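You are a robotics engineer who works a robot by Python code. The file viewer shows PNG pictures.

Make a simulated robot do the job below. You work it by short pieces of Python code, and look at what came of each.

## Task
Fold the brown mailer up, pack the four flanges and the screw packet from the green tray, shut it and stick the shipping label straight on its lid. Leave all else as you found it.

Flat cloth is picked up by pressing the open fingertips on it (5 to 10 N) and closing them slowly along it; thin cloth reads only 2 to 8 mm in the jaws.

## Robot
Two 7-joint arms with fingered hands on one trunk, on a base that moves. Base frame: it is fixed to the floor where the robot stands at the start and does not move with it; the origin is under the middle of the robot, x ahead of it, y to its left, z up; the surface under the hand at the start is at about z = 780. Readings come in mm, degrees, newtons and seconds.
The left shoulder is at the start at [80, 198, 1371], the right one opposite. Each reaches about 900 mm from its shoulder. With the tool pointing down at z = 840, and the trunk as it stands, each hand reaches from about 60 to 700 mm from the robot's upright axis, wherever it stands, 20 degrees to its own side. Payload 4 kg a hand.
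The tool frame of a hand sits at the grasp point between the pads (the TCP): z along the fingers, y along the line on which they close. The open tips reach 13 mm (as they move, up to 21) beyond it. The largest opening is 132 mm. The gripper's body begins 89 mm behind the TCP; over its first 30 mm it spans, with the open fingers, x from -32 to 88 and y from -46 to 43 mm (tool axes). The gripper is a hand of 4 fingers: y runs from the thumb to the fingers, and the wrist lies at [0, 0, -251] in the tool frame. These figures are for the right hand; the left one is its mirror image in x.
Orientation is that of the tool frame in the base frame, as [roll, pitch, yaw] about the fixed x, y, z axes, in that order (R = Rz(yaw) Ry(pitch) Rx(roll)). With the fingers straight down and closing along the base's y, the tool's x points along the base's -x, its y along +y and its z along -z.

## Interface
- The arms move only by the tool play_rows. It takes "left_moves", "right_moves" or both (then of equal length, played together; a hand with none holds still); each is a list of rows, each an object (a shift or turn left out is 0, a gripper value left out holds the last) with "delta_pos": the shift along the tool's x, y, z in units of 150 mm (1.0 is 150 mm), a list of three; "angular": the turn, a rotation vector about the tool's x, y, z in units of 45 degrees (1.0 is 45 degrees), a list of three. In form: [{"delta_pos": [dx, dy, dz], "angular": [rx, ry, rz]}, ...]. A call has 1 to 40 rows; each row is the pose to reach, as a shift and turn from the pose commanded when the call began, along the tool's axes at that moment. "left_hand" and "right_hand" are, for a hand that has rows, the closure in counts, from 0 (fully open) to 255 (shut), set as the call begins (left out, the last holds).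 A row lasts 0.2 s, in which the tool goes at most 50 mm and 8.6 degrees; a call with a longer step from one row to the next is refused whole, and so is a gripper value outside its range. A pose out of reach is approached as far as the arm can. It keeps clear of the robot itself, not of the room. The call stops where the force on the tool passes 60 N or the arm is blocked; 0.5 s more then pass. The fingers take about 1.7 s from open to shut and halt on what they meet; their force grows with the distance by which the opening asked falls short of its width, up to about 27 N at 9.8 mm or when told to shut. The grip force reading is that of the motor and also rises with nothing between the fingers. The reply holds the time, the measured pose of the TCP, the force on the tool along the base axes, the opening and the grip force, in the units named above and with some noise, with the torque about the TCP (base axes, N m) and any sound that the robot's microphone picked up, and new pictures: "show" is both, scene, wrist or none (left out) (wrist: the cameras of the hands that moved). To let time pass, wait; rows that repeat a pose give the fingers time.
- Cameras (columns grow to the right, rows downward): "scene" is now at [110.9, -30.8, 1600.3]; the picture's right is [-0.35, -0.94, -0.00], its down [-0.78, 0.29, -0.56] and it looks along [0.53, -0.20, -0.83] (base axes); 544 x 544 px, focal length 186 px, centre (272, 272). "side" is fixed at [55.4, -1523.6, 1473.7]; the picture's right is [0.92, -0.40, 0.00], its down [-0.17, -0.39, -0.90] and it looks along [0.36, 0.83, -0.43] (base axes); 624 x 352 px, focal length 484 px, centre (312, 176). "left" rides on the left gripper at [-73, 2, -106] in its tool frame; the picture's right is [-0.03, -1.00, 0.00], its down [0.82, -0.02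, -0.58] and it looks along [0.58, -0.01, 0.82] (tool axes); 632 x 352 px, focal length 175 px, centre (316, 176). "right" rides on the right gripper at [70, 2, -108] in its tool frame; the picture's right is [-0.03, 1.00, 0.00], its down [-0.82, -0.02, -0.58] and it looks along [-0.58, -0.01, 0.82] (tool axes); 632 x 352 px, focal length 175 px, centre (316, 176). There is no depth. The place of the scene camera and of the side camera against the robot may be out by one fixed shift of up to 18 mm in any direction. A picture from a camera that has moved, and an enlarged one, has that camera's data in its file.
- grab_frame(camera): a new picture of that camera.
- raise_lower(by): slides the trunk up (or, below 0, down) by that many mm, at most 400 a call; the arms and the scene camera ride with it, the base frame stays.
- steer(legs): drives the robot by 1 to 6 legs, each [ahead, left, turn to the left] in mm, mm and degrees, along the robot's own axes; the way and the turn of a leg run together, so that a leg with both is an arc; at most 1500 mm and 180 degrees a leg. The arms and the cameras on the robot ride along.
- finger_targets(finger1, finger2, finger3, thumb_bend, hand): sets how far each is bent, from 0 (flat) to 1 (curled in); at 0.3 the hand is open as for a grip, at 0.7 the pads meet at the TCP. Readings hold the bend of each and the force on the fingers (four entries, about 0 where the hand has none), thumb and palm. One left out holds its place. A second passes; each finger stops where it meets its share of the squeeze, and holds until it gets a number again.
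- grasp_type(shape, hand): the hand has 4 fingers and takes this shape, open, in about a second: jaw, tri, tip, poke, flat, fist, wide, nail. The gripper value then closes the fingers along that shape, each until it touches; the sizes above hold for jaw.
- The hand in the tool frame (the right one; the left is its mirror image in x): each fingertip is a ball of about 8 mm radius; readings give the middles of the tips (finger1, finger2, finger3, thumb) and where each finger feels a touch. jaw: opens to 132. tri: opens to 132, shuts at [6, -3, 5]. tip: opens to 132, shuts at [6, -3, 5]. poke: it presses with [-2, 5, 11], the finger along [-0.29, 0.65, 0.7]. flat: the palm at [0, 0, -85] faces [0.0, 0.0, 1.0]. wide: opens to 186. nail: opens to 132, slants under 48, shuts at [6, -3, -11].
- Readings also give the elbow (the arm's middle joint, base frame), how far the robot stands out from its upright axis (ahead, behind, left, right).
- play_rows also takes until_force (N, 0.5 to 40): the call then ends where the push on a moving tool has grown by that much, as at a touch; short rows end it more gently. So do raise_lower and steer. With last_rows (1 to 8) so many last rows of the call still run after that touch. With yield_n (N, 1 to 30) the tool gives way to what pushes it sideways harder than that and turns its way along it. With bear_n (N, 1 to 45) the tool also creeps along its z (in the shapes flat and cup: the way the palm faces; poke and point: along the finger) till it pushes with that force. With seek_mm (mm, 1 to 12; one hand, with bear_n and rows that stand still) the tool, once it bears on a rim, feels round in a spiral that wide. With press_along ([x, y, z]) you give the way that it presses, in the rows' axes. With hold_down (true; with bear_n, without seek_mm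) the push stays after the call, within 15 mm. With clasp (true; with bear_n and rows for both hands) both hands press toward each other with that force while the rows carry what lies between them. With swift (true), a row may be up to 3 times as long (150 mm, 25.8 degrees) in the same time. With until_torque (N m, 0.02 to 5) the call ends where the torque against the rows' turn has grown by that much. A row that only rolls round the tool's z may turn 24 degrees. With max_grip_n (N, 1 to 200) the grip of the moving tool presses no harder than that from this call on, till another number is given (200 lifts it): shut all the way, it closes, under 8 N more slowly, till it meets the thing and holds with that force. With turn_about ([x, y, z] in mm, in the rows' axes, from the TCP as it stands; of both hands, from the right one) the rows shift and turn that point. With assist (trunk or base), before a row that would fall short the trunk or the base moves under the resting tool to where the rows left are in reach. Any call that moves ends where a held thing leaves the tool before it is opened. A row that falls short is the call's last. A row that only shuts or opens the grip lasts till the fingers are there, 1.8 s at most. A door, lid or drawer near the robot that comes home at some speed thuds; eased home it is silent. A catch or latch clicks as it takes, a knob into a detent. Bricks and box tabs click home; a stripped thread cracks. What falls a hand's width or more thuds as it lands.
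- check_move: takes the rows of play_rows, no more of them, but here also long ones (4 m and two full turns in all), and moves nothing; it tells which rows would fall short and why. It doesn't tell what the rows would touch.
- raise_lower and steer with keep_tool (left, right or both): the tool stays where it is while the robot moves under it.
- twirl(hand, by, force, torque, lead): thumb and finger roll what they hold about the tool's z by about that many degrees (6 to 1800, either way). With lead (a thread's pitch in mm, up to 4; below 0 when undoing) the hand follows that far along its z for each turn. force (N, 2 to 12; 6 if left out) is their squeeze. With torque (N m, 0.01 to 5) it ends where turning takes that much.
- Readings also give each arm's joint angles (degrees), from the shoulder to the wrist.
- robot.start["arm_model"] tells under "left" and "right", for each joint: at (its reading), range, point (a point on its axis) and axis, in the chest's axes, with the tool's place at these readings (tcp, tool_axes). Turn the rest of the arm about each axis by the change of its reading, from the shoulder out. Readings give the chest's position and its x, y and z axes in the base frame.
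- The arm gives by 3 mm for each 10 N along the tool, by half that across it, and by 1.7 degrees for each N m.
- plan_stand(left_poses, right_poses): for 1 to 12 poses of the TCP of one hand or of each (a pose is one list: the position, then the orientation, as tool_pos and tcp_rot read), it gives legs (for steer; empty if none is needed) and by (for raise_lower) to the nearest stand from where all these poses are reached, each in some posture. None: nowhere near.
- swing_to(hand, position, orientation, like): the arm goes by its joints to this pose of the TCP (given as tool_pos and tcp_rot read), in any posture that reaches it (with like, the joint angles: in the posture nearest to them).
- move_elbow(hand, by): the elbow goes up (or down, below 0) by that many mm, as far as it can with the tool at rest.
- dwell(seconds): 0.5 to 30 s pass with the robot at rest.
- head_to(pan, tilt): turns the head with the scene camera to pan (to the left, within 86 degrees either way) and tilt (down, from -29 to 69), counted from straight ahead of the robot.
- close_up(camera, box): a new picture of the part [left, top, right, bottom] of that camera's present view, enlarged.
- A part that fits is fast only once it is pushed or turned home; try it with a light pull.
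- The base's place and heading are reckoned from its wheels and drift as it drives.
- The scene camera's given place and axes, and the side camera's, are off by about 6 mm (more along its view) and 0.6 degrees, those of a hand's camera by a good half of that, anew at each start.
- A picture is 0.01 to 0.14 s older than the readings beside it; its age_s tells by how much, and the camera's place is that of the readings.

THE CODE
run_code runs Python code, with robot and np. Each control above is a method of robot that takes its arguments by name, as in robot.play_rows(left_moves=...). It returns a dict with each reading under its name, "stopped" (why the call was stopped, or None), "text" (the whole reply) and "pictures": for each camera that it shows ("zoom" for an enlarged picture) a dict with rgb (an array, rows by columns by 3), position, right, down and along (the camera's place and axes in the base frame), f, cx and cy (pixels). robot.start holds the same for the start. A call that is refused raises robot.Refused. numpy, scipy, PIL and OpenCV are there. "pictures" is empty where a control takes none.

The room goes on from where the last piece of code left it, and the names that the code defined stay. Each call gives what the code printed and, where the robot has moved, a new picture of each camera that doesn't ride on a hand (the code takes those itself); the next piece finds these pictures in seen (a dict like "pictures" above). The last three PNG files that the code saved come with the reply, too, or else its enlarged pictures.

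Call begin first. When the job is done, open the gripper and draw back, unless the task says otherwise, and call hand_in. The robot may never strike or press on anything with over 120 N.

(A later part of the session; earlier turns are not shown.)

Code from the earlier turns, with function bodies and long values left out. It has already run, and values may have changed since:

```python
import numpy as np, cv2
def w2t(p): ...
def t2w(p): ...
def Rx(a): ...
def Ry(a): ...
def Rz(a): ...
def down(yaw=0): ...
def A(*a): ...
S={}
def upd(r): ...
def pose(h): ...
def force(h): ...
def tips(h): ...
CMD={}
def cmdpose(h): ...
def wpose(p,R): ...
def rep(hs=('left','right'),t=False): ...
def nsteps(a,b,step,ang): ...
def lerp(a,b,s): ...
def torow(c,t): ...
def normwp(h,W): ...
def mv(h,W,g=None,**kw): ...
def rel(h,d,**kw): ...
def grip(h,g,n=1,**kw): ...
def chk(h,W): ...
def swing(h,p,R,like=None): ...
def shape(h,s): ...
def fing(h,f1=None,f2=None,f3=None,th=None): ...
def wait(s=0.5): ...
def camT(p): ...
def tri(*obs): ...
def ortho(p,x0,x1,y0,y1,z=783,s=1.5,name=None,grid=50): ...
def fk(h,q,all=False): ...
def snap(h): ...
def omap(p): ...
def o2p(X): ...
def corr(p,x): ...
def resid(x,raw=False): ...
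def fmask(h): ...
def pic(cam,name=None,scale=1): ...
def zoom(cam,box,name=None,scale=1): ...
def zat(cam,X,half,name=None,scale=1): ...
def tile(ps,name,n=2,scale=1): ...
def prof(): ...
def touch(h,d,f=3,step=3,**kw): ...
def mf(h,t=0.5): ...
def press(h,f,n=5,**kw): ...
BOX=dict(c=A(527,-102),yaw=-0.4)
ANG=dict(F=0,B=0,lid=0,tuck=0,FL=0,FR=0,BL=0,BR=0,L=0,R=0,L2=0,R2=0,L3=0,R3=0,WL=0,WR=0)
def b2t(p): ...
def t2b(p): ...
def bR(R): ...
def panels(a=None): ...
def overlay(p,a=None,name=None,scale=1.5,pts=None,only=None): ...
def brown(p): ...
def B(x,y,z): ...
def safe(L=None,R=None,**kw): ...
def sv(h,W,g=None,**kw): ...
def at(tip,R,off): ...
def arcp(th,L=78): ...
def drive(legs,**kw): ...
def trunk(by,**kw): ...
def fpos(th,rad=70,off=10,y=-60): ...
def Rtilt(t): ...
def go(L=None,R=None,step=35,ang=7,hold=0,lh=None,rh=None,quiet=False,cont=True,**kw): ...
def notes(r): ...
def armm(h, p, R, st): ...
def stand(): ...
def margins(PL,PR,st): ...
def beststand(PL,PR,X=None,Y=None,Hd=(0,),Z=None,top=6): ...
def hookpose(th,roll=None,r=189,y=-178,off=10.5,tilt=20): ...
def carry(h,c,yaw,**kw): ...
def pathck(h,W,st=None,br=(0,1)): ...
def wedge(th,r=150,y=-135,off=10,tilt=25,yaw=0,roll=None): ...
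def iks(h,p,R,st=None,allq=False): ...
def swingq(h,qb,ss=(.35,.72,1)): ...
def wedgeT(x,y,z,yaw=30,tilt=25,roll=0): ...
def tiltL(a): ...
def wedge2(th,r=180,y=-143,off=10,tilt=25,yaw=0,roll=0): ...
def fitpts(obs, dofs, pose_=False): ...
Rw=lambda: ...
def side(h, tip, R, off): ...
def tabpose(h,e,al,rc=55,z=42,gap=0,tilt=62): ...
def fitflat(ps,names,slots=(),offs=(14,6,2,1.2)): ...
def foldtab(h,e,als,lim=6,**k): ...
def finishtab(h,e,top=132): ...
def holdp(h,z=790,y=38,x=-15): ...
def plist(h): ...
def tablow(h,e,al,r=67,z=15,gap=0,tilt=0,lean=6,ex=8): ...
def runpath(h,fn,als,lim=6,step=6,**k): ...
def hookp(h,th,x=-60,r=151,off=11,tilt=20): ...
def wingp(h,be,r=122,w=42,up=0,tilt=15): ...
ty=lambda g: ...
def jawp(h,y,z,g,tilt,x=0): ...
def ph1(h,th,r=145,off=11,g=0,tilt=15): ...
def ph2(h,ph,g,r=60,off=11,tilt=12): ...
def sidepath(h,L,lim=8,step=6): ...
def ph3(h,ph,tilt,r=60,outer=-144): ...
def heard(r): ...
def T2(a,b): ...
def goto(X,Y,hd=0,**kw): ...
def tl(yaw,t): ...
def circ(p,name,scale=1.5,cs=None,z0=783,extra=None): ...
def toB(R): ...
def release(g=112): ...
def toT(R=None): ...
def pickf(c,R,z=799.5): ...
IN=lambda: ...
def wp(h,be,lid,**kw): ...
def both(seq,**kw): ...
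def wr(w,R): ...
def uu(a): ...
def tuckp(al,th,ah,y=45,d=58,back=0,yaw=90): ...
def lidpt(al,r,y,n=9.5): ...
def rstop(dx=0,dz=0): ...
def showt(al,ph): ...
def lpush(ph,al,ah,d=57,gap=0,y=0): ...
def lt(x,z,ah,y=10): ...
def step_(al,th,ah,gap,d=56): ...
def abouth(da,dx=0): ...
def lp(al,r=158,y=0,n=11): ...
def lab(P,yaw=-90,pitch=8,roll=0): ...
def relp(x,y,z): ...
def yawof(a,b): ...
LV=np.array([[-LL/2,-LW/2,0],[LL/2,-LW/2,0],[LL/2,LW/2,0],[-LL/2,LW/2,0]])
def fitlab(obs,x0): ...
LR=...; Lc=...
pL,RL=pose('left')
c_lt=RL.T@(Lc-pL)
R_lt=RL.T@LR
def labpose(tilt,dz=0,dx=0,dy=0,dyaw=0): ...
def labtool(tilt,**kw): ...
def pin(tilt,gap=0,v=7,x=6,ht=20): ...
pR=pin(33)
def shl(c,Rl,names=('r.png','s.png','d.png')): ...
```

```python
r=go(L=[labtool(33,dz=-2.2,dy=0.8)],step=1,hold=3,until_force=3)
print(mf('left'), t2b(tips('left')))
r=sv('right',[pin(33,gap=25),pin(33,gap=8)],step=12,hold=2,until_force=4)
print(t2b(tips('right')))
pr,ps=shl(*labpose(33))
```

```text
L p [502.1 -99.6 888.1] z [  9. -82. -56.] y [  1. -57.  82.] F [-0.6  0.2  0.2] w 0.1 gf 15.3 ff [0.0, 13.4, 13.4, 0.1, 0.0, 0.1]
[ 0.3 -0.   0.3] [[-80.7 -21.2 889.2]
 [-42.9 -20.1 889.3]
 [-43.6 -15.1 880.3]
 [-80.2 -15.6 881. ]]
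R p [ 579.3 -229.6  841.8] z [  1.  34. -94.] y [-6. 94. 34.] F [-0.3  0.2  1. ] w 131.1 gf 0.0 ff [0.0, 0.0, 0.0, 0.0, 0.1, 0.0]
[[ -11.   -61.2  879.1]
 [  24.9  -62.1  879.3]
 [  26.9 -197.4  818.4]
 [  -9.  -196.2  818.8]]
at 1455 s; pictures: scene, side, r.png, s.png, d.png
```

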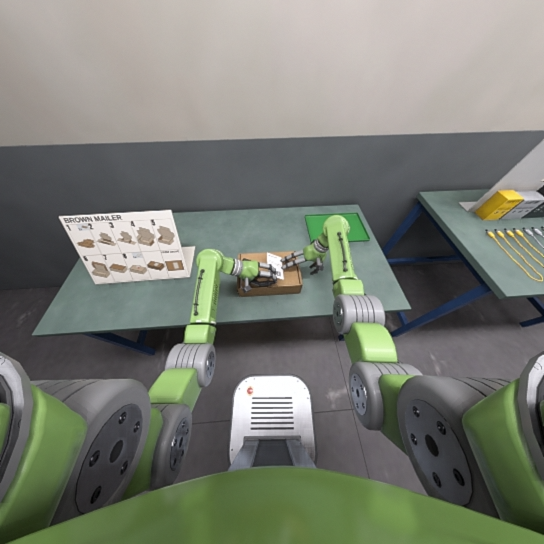

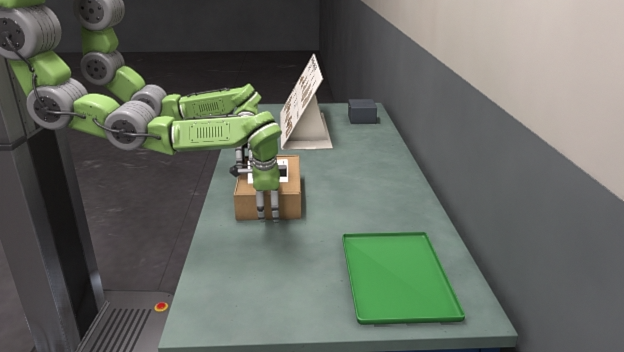

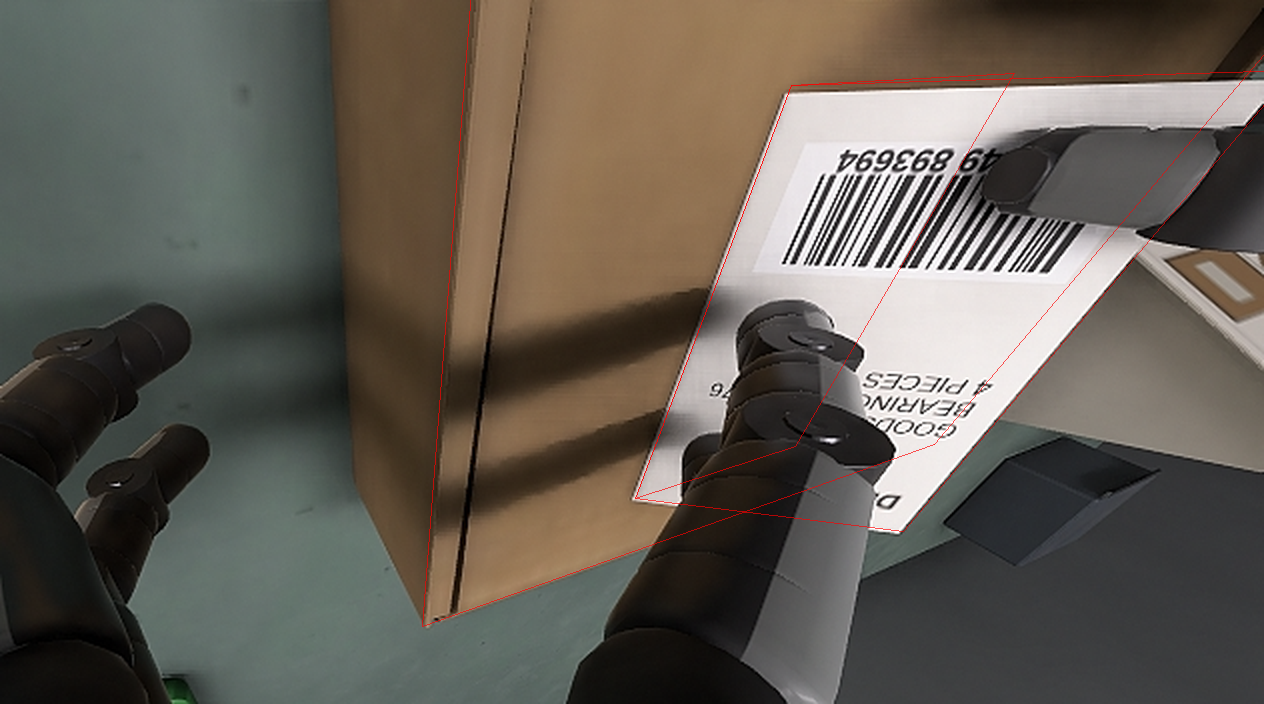

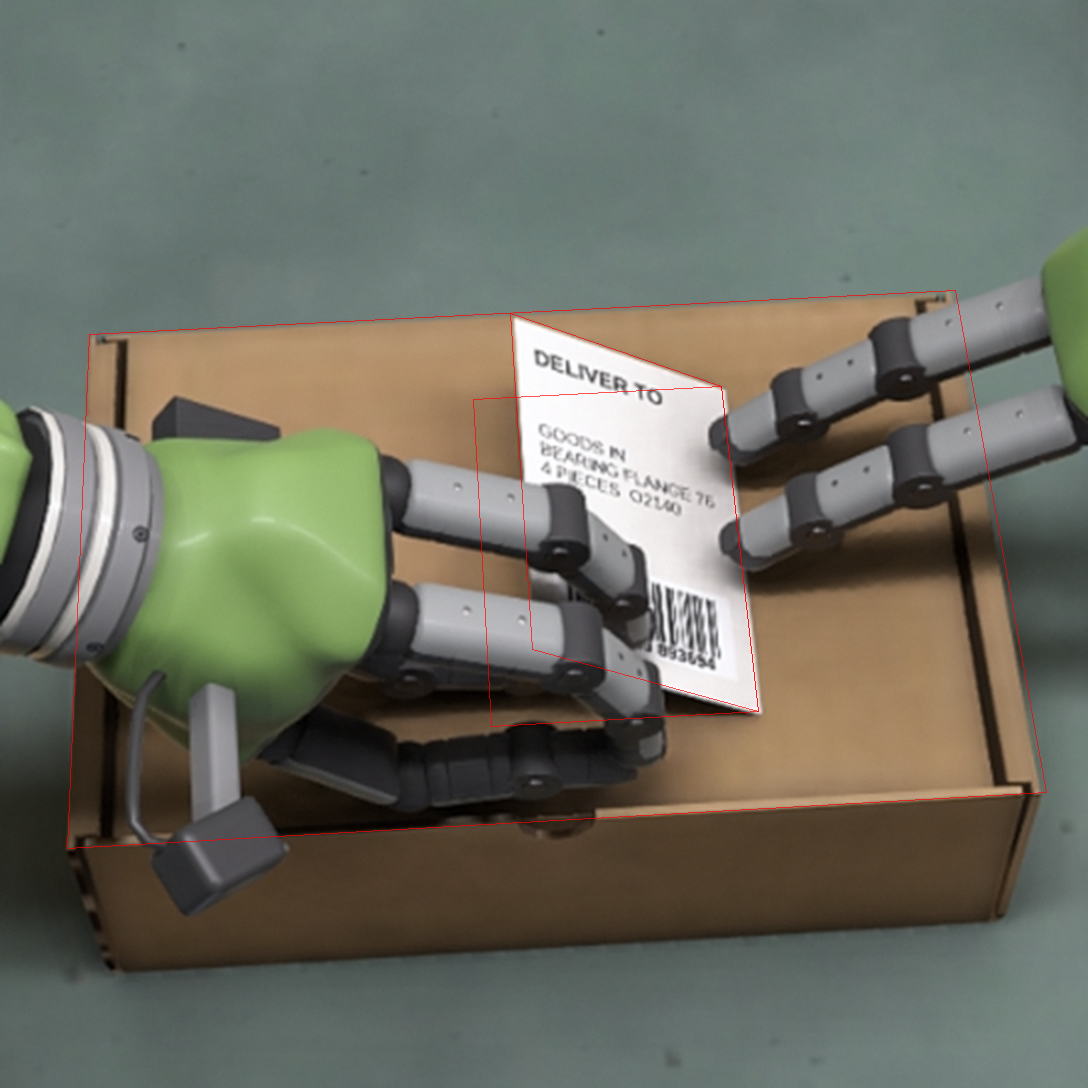

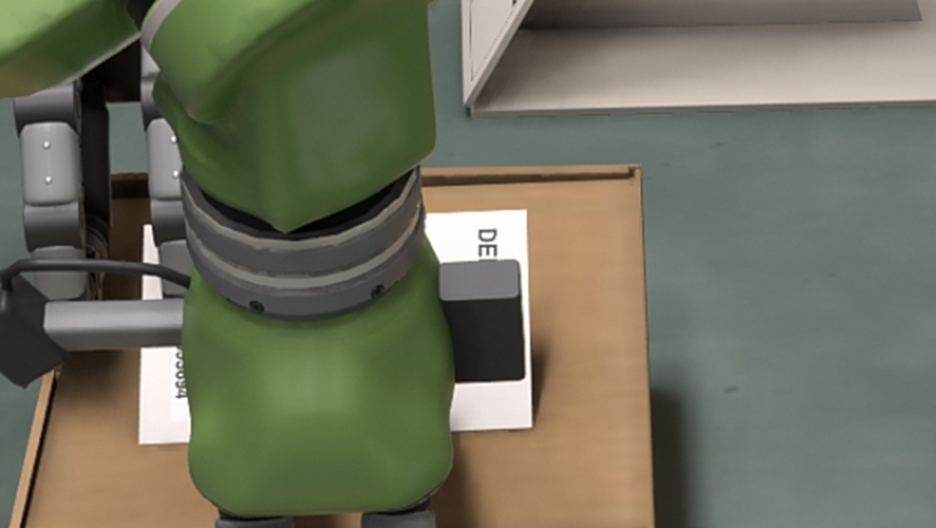

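```python
r=go(R=[pin(33,gap=2.5,v=10)],step=3,hold=2,until_force=3)
print(t2b(tips('right')), mf('right'))
r=press('right',2.5,6,hold_down=True)
print(t2b(tips('right'))); rep('left'); print(r['text'][:1500])
pr,ps=shl(*labpose(33))
```

```text
R p [ 577.3 -221.5  838.8] z [  1.  35. -94.] y [-6. 94. 35.] F [ 0.  -0.3 -0.3] w 131.1 gf 0.1 ff [0.1, 0.0, 0.0, 0.0, 0.0, 0.0]
[[ -12.3  -53.3  876.8]
 [  23.5  -54.2  877. ]
 [  25.3 -189.   815. ]
 [ -10.6 -187.7  815.4]] [ 0.2  0.2 -0.3]
R p [ 576.3 -219.7  833.9] z [  0.  35. -94.] y [-6. 93. 35.] F [ 0.1 -0.9  1.5] w 131.1 gf 1.1 ff [0.8, 1.1, 0.0, 0.1, 0.1, 0.1]
[[ -13.2  -51.7  872.4]
 [  23.   -51.2  873.1]
 [  24.4 -187.1  809.8]
 [ -11.5 -185.8  810.2]]
L p [501.9 -99.5 888. ] z [  9. -82. -56.] y [  1. -57.  82.] F [-0.5  0.5 -0.8] w 0.1 gf 14.9 ff [0.1, 13.4, 13.8, 0.0, 0.1, 0.0]
time: 1458.3
left_tool_pos: [435.7, -268.2, 888.0]
left_tcp_rot: [124.4, -2.5, -15.9]
left_ft_force: [-0.3, 0.6, -0.8]
left_mean force: [-0.29, 0.23, -0.15]
left_wrist_torque: [0.02, 0.05, -0.02]
left_grip_width: 0.1
left_finger_force: 14.9
left_shape: jaw
left_bend: [0.72, 0.72, 0.71, 0.71]
left_finger forces: [0.1, 13.4, 13.8, 0.0, 0.1, 0.0]
left_fingertips: [[-19.0, 5.2, 4.1], [18.8, 3.7, 4.8], [17.8, -6.5, 5.7], [-18.7, -4.8, 4.1]]
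left_touch: [-, [18.0, -1.0, 5.0], [17.8, -0.4, 5.5], -]
left_joint angles: [0.4, -6.9, 42.0, 64.3, 90.7, -109.9, -46.6]
left_elbow: [194.0, 39.0, 1018.7]
right_tool_pos: [463.6, -406.8, 833.9]
right_tcp_rot: [159.5, 1.5, 162.8]
right_ft_force: [-0.2, -0.9, 1.5]
right_mean force: [-0.02, -0.23, 0.48]
right_still pressing with: 2.5
right_wrist_torque: [0.21, -0.07, 0.01]
right_grip_width: 131.1
right_finger_force: 1.1
right_shape: fingers
right_bend: [0.1, 0.09, 0.42, 0.38]
right_finger forces: [0.8, 1.1, 0.0, 0.1, 0.1, 0.1]
right_fingertips: [[17.8, 95.0, -6.1], [-18.4, 95.3, -5.7], [-18.2, -54.1, 6.0], [17.7, -52.4, 5.2]]
right_touch: [[18.6, 95.9, 0.2], [-17.8, 97.3, 1.0], -, -]
right_joint angles: [1.8, 13.9, 45.7, 34.6, 59.1, -115.6, -55.5]
right_elbow: [145.8, -369.5, 1085.9]
right joints allow a turn about the tool's z of: [240.0, -120.0]
trunk travel left (down, up): [-708.0, 132.0]
robot x, y, heading: [-46.9, -79.7, -20.8]
stands out: [653.0, 275.0, 275.0, 278.0]
chest position: [-45.3, -81.5, 1300.1]
chest axes: [[0.9356, -0.3531, -0.
at 1458 s; pictures: scene, side, r.png, s.png, d.png
```

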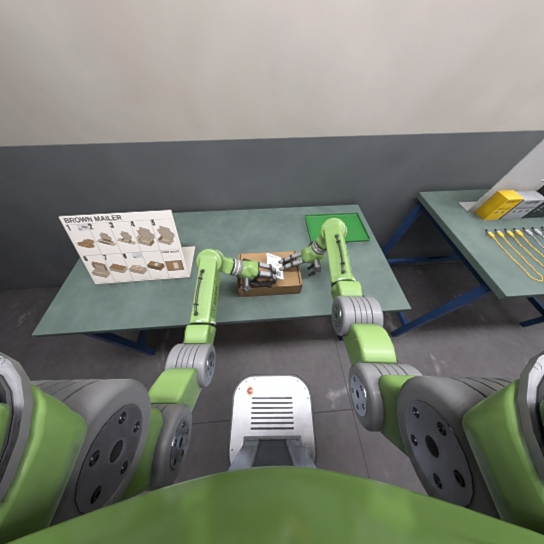

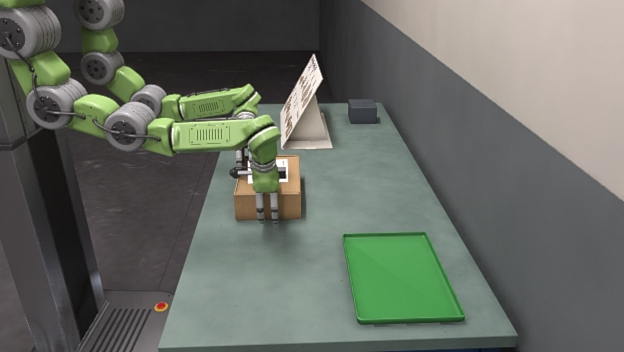

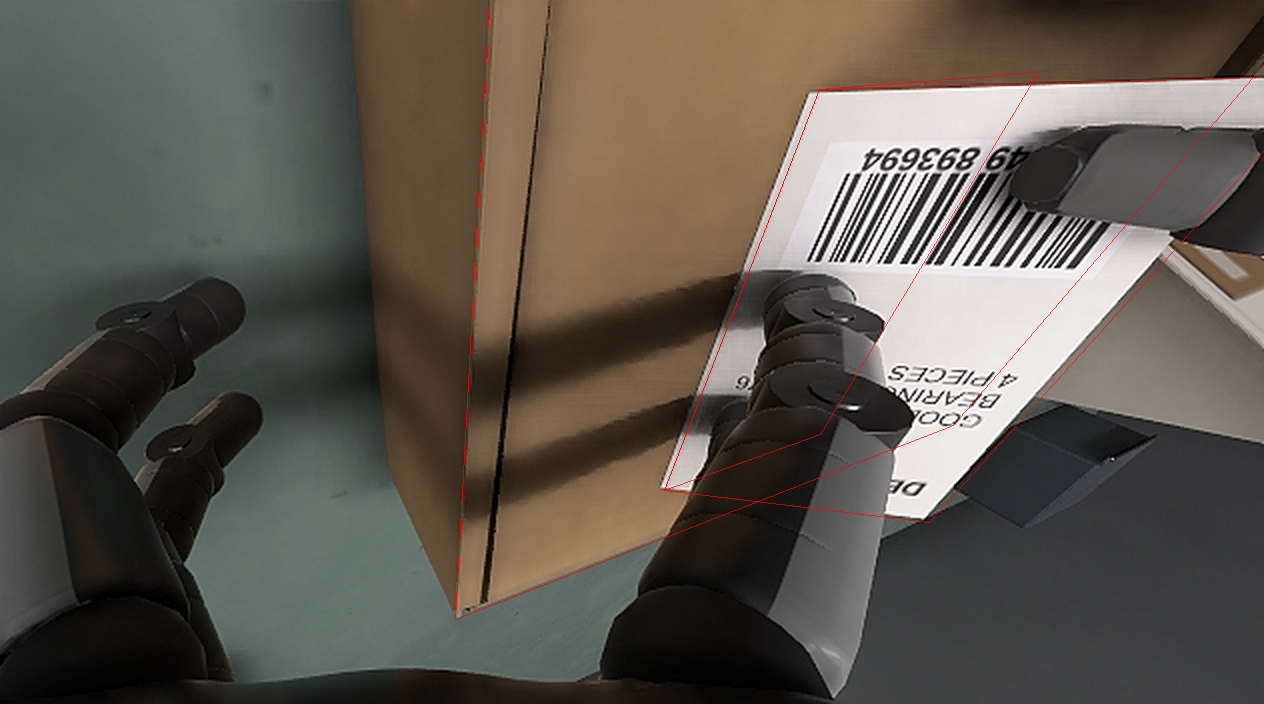

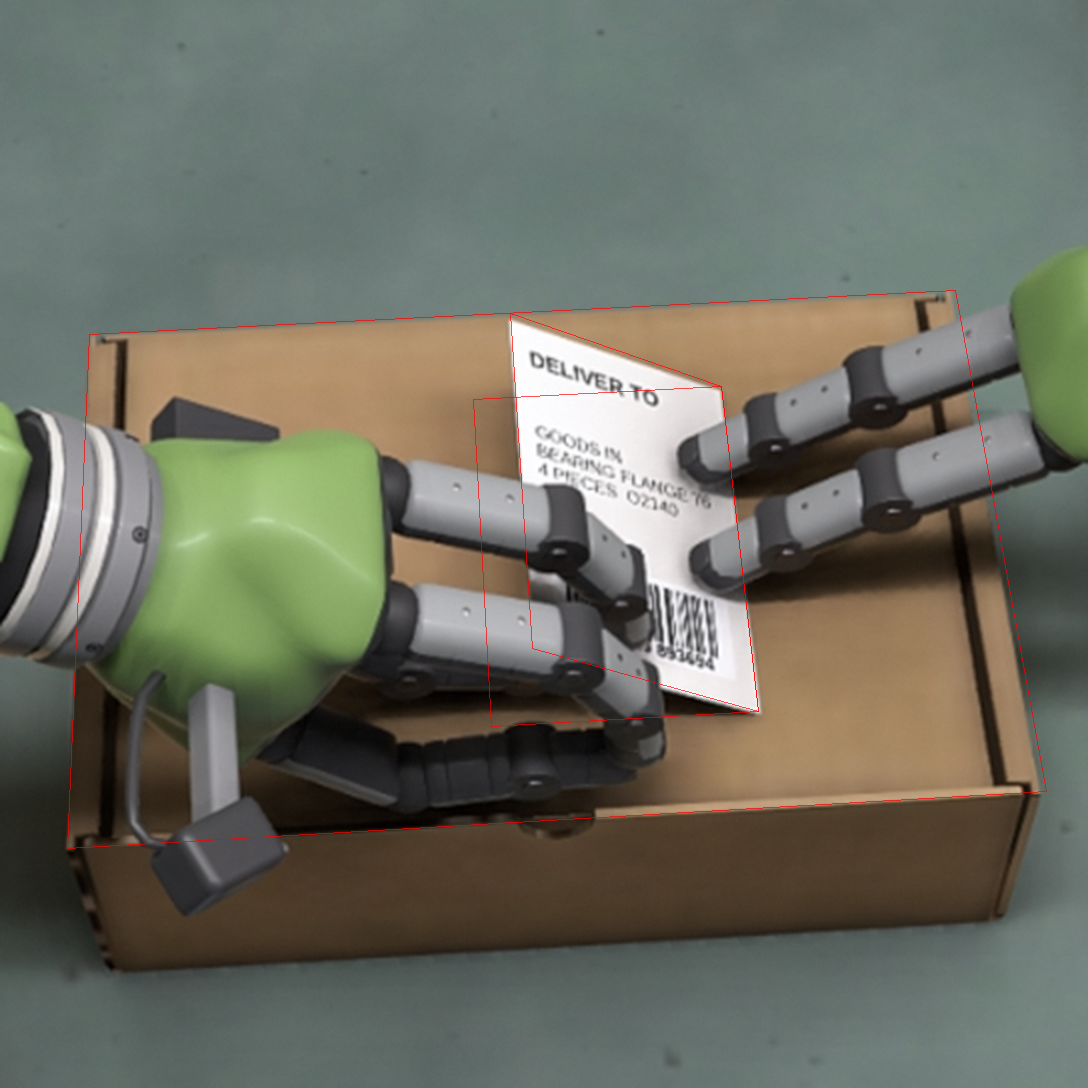

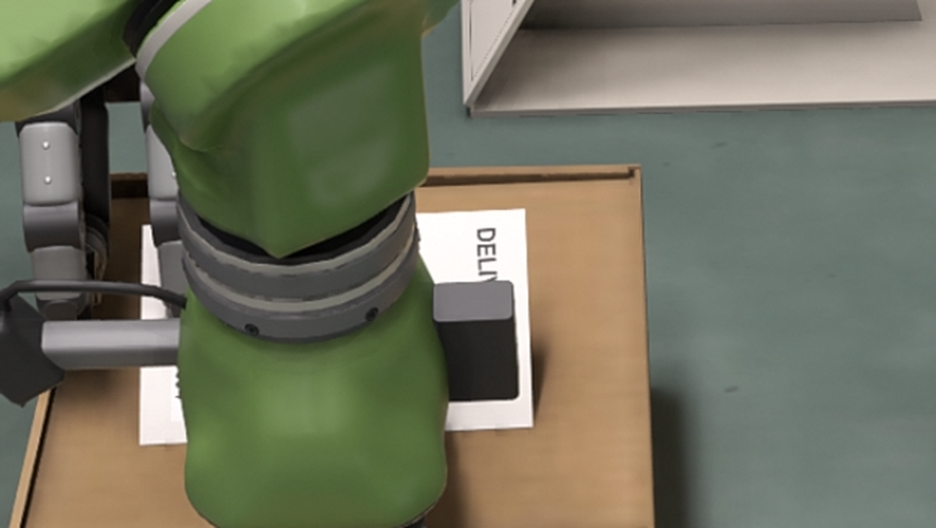

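```python
wait(1.0); rep('right')
r=upd(robot.finger_targets(finger1=0.58,finger2=0.58,hand='left')); notes(r); rep(['left','right'])
print(t2b(tips('left'))); print(t2b(tips('right'))); print(S['left_bend'],S['left_touch'],S.get('right_still pressing with'))
pr,ps=shl(*labpose(33))
```

```text
R p [ 575.9 -219.1  833.2] z [  1.  35. -94.] y [-6. 93. 35.] F [-0.3  0.2  1.4] w 135.8 gf 1.0 ff [0.0, 1.5, 0.1, 0.0, 0.0, 0.0]
L p [501.9 -99.3 888.2] z [  9. -82. -56.] y [  1. -57.  82.] F [ 0.1  0.7 -0.4] w 15.0 gf 0.2 ff [0.0, 0.0, 0.7, 0.0, 0.0, 0.0]
R p [ 576.6 -220.1  833.8] z [  1.  36. -93.] y [-6. 93. 36.] F [-0.4 -0.1  2.8] w 129.2 gf 1.5 ff [1.9, 1.0, 0.0, 0.1, 0.1, 0.0]
[[-81.1 -33.7 904.4]
 [-44.2 -32.5 904.1]
 [-43.8 -14.  879.2]
 [-80.4 -15.3 881.1]]
[[ -12.7  -54.1  871.9]
 [  22.7  -54.   872.2]
 [  24.7 -187.3  809.3]
 [ -11.2 -186.   809.7]]
[0.6, 0.61, 0.7, 0.71] [None, None, [19.4, -1.0, 5.2], None] 2.5
at 1461 s; pictures: scene, side, r.png, s.png, d.png
```

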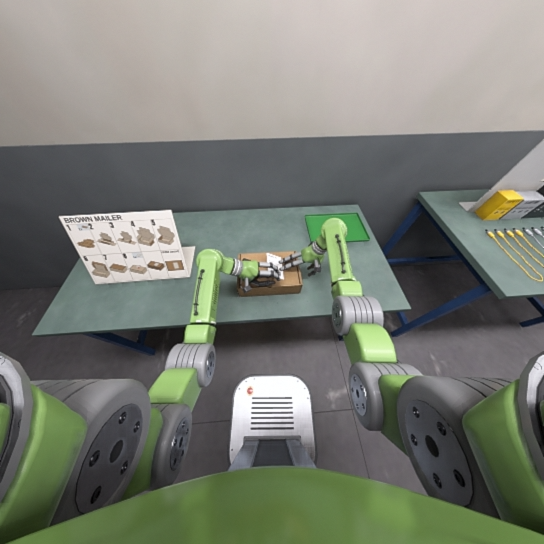

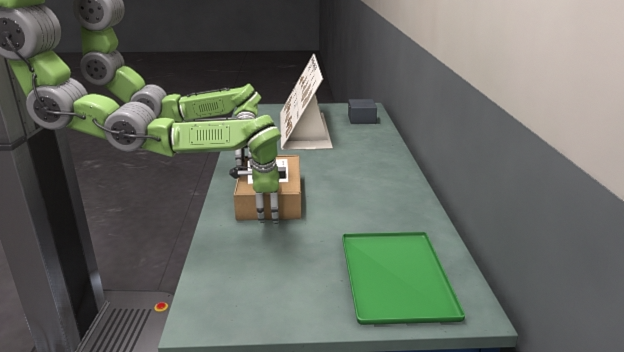

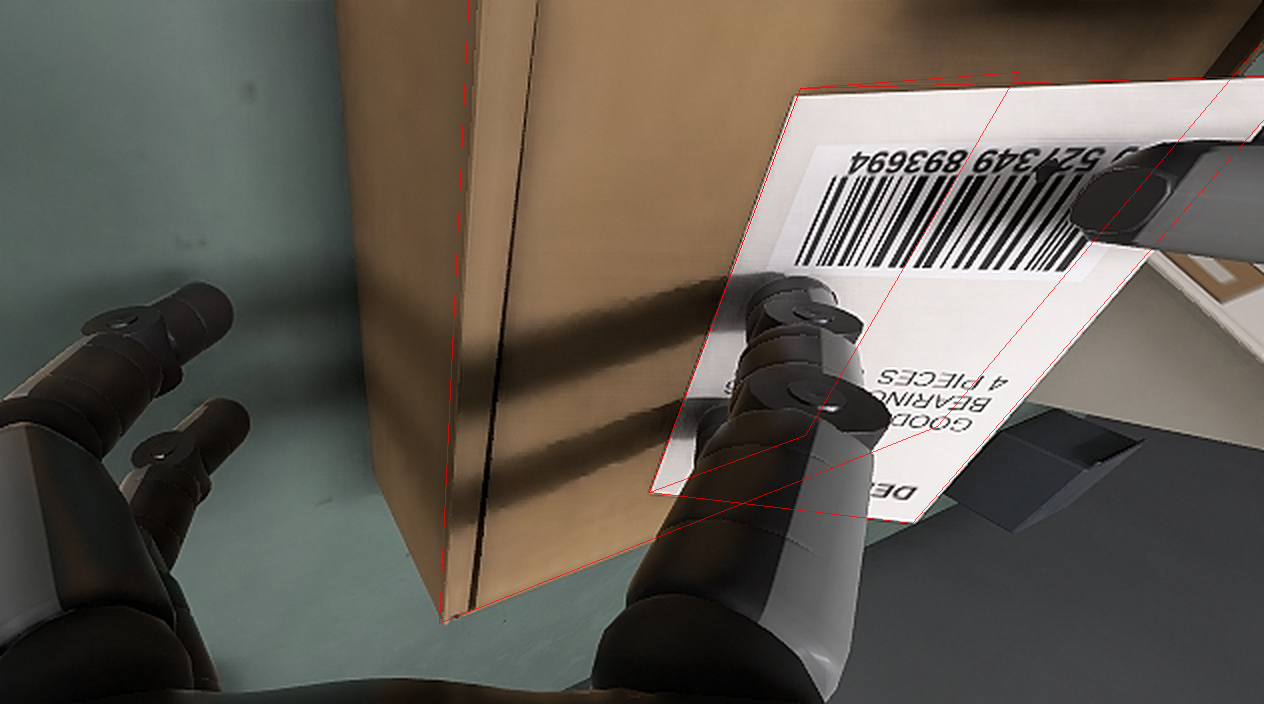

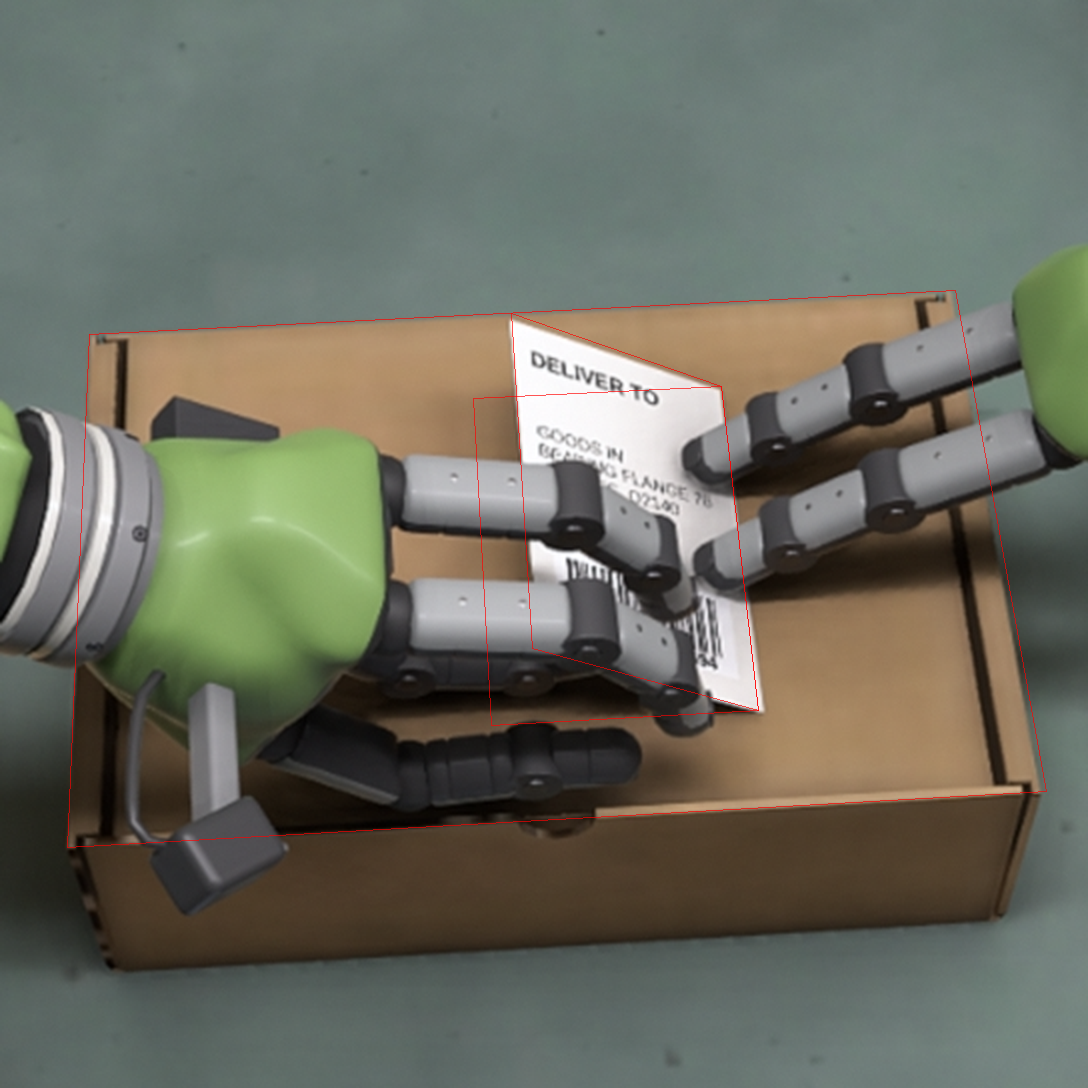

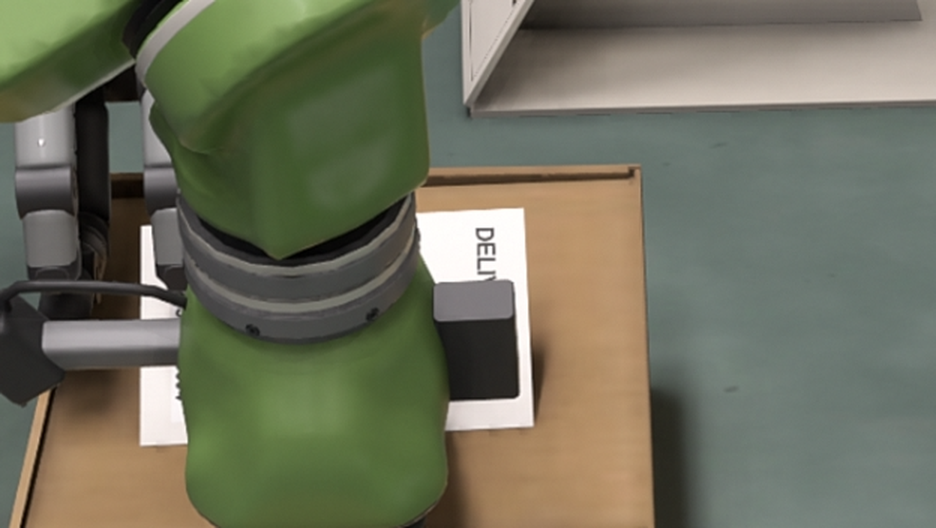

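```python
pL,RL=cmdpose('left'); ey=Rz(BOX['yaw'])@A(0,1,0)
r=go(L=[(pL+ey*6+A(0,0,-4),RL),(pL+ey*16+A(0,0,-5),RL)],step=1.2,hold=2,until_force=4)
rep('right'); print(t2b(tips('left'))); print(t2b(tips('right'))); print(S['left_touch'],S.get('right_still pressing with'))
pr,ps=shl(*labpose(21))
```

```text
L p [500.6 -84.2 882.4] z [  9. -82. -56.] y [  1. -57.  82.] F [-0.5  0.9  0.1] w 19.5 gf 0.0 ff [0.1, 0.0, 0.1, 0.0, 0.0, 0.0]
R p [ 576.9 -217.7  827.9] z [  1.  35. -94.] y [-6. 94. 35.] F [-0.3  0.1  0. ] w 131.9 gf 0.3 ff [0.3, 0.1, 0.0, 0.0, 0.1, 0.0]
[[-80.7 -20.2 902.6]
 [-45.3 -20.6 904.9]
 [-44.5   1.4 872.2]
 [-80.8  -0.1 875.3]]
[[ -12.8  -48.1  867. ]
 [  23.5  -48.7  870.6]
 [  25.1 -185.2  803.9]
 [ -10.8 -183.8  804.3]]
[None, None, [19.4, -1.0, 5.2], None] 2.5
at 1466 s; pictures: scene, side, r.png, s.png, d.png
```

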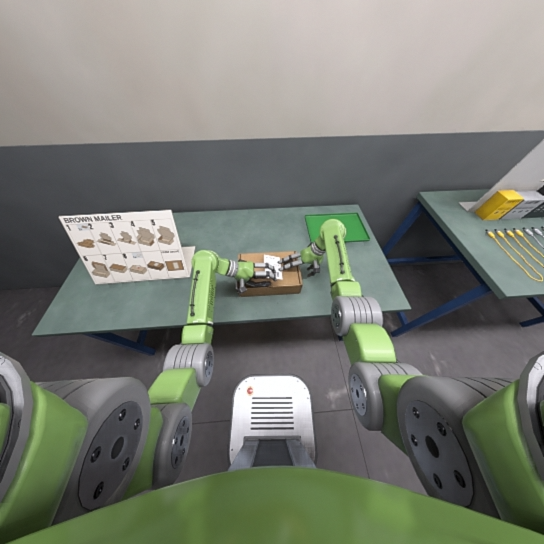

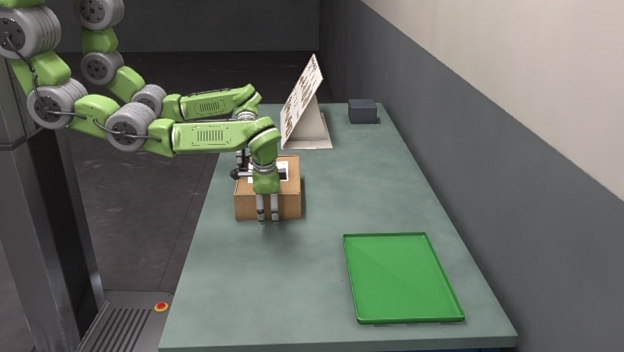

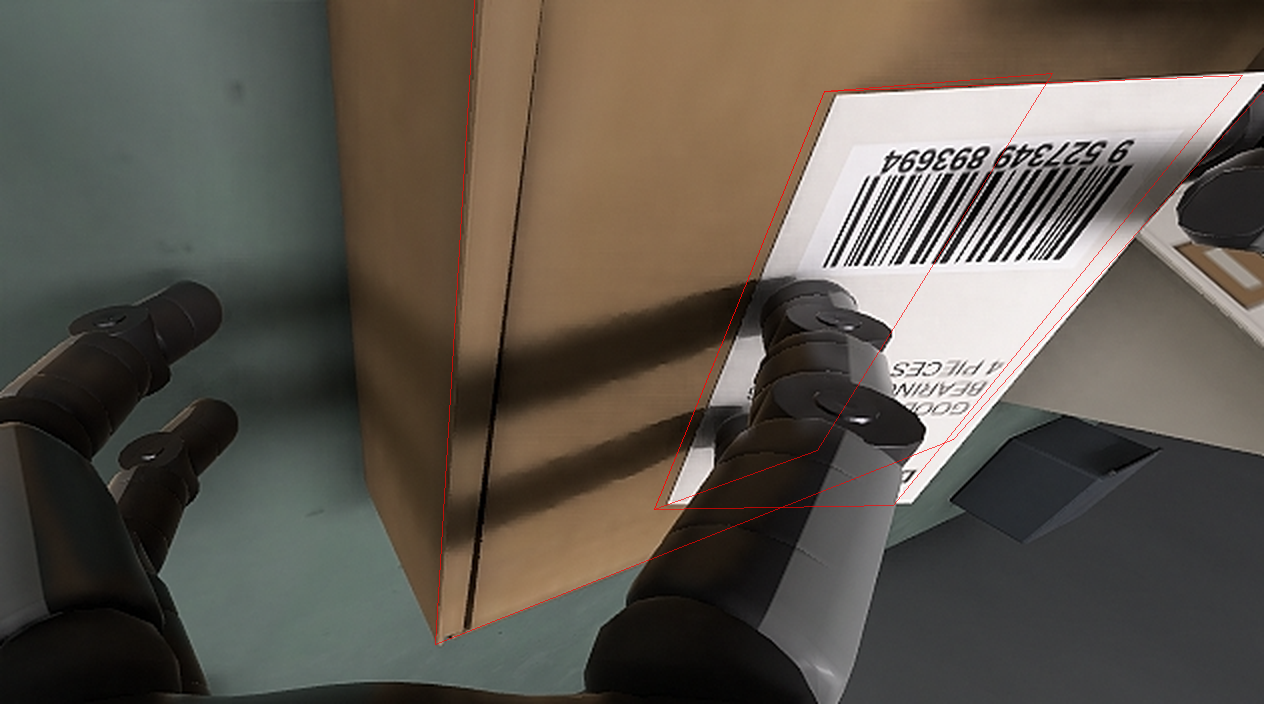

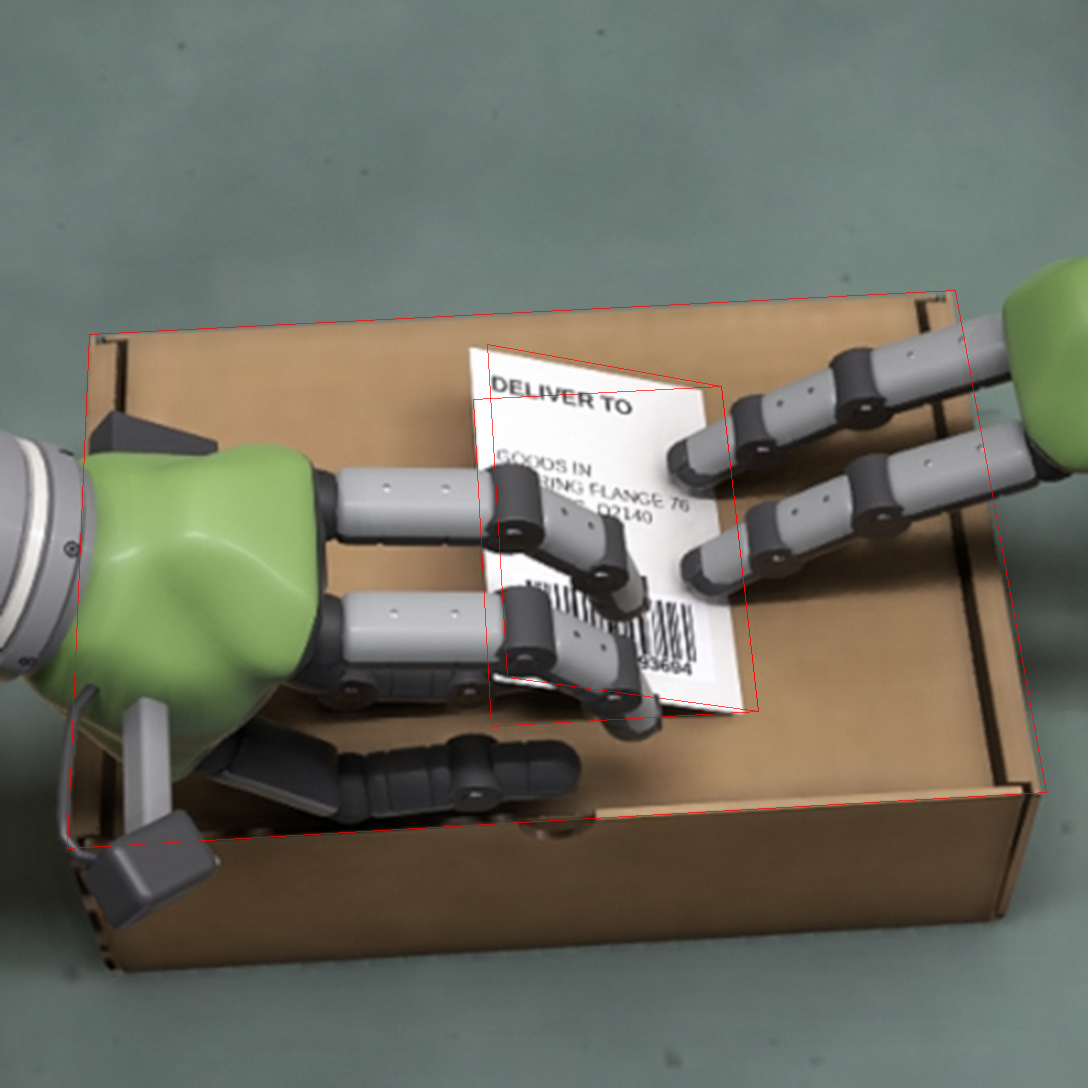

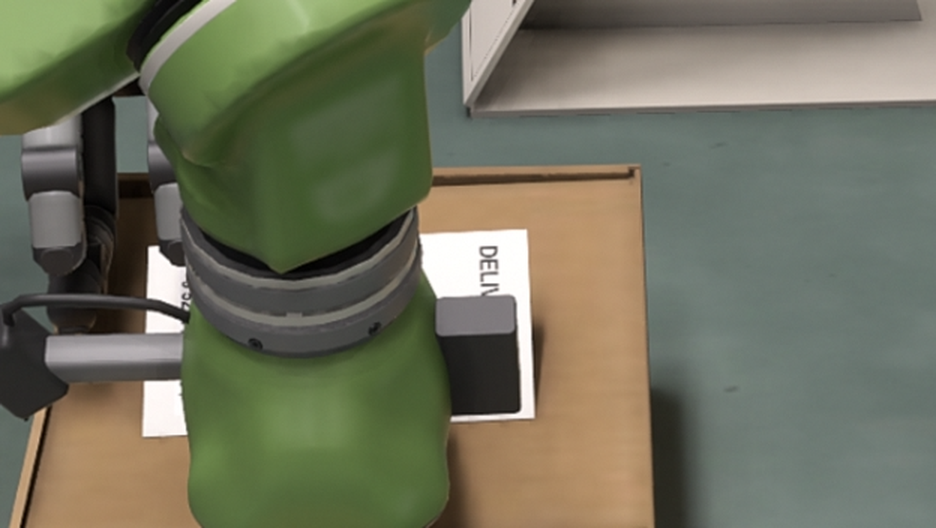

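```python
wait(1.0); rep('right'); print(t2b(tips('right')))
pR,RR=pose('right')
dl=RR.T@(-ey*5.0)/150
rows=[{'delta_pos':list(dl*min(1,(i+1)/6))} for i in range(10)]
r=upd(robot.play_rows(right_moves=rows,bear_n=2.5,hold_down=True,press_along=list(RR.T@A(0,0,-1)))); notes(r); CMD['right']=None
wait(1.0); rep(['right','left']); print(t2b(tips('right')),S['right_touch'],S['left_touch'])
pr,ps=shl(*labpose(19))
```

```text
R p [ 576.9 -217.6  829.8] z [  1.  36. -93.] y [-6. 93. 35.] F [-0.  -0.8  2.4] w 129.6 gf 1.5 ff [2.9, 0.1, 0.0, 0.0, 0.0, 0.0]
[[ -12.6  -50.   866.8]
 [  23.2  -50.2  870.6]
 [  25.4 -184.9  805.5]
 [ -10.6 -183.7  805.8]]
R p [ 575.9 -222.5  826.3] z [  0.  35. -94.] y [-6. 93. 35.] F [ 0.7 -0.1  1.4] w 129.4 gf 0.6 ff [1.2, 0.0, 0.1, 0.1, 0.0, 0.0]
L p [500.6 -84.2 882.3] z [  9. -82. -56.] y [  1. -57.  82.] F [0.8 0.3 0.2] w 19.5 gf 0.1 ff [0.0, 0.1, 0.1, 0.0, 0.0, 0.1]
[[ -13.8  -54.4  865. ]
 [  21.9  -54.5  867.1]
 [  23.9 -189.8  802. ]
 [ -12.5 -185.1  805. ]] [[18.9, 95.5, 0.1], None, None, None] [None, None, [19.4, -1.0, 5.2], None]
at 1471 s; pictures: scene, side, r.png, s.png, d.png
```

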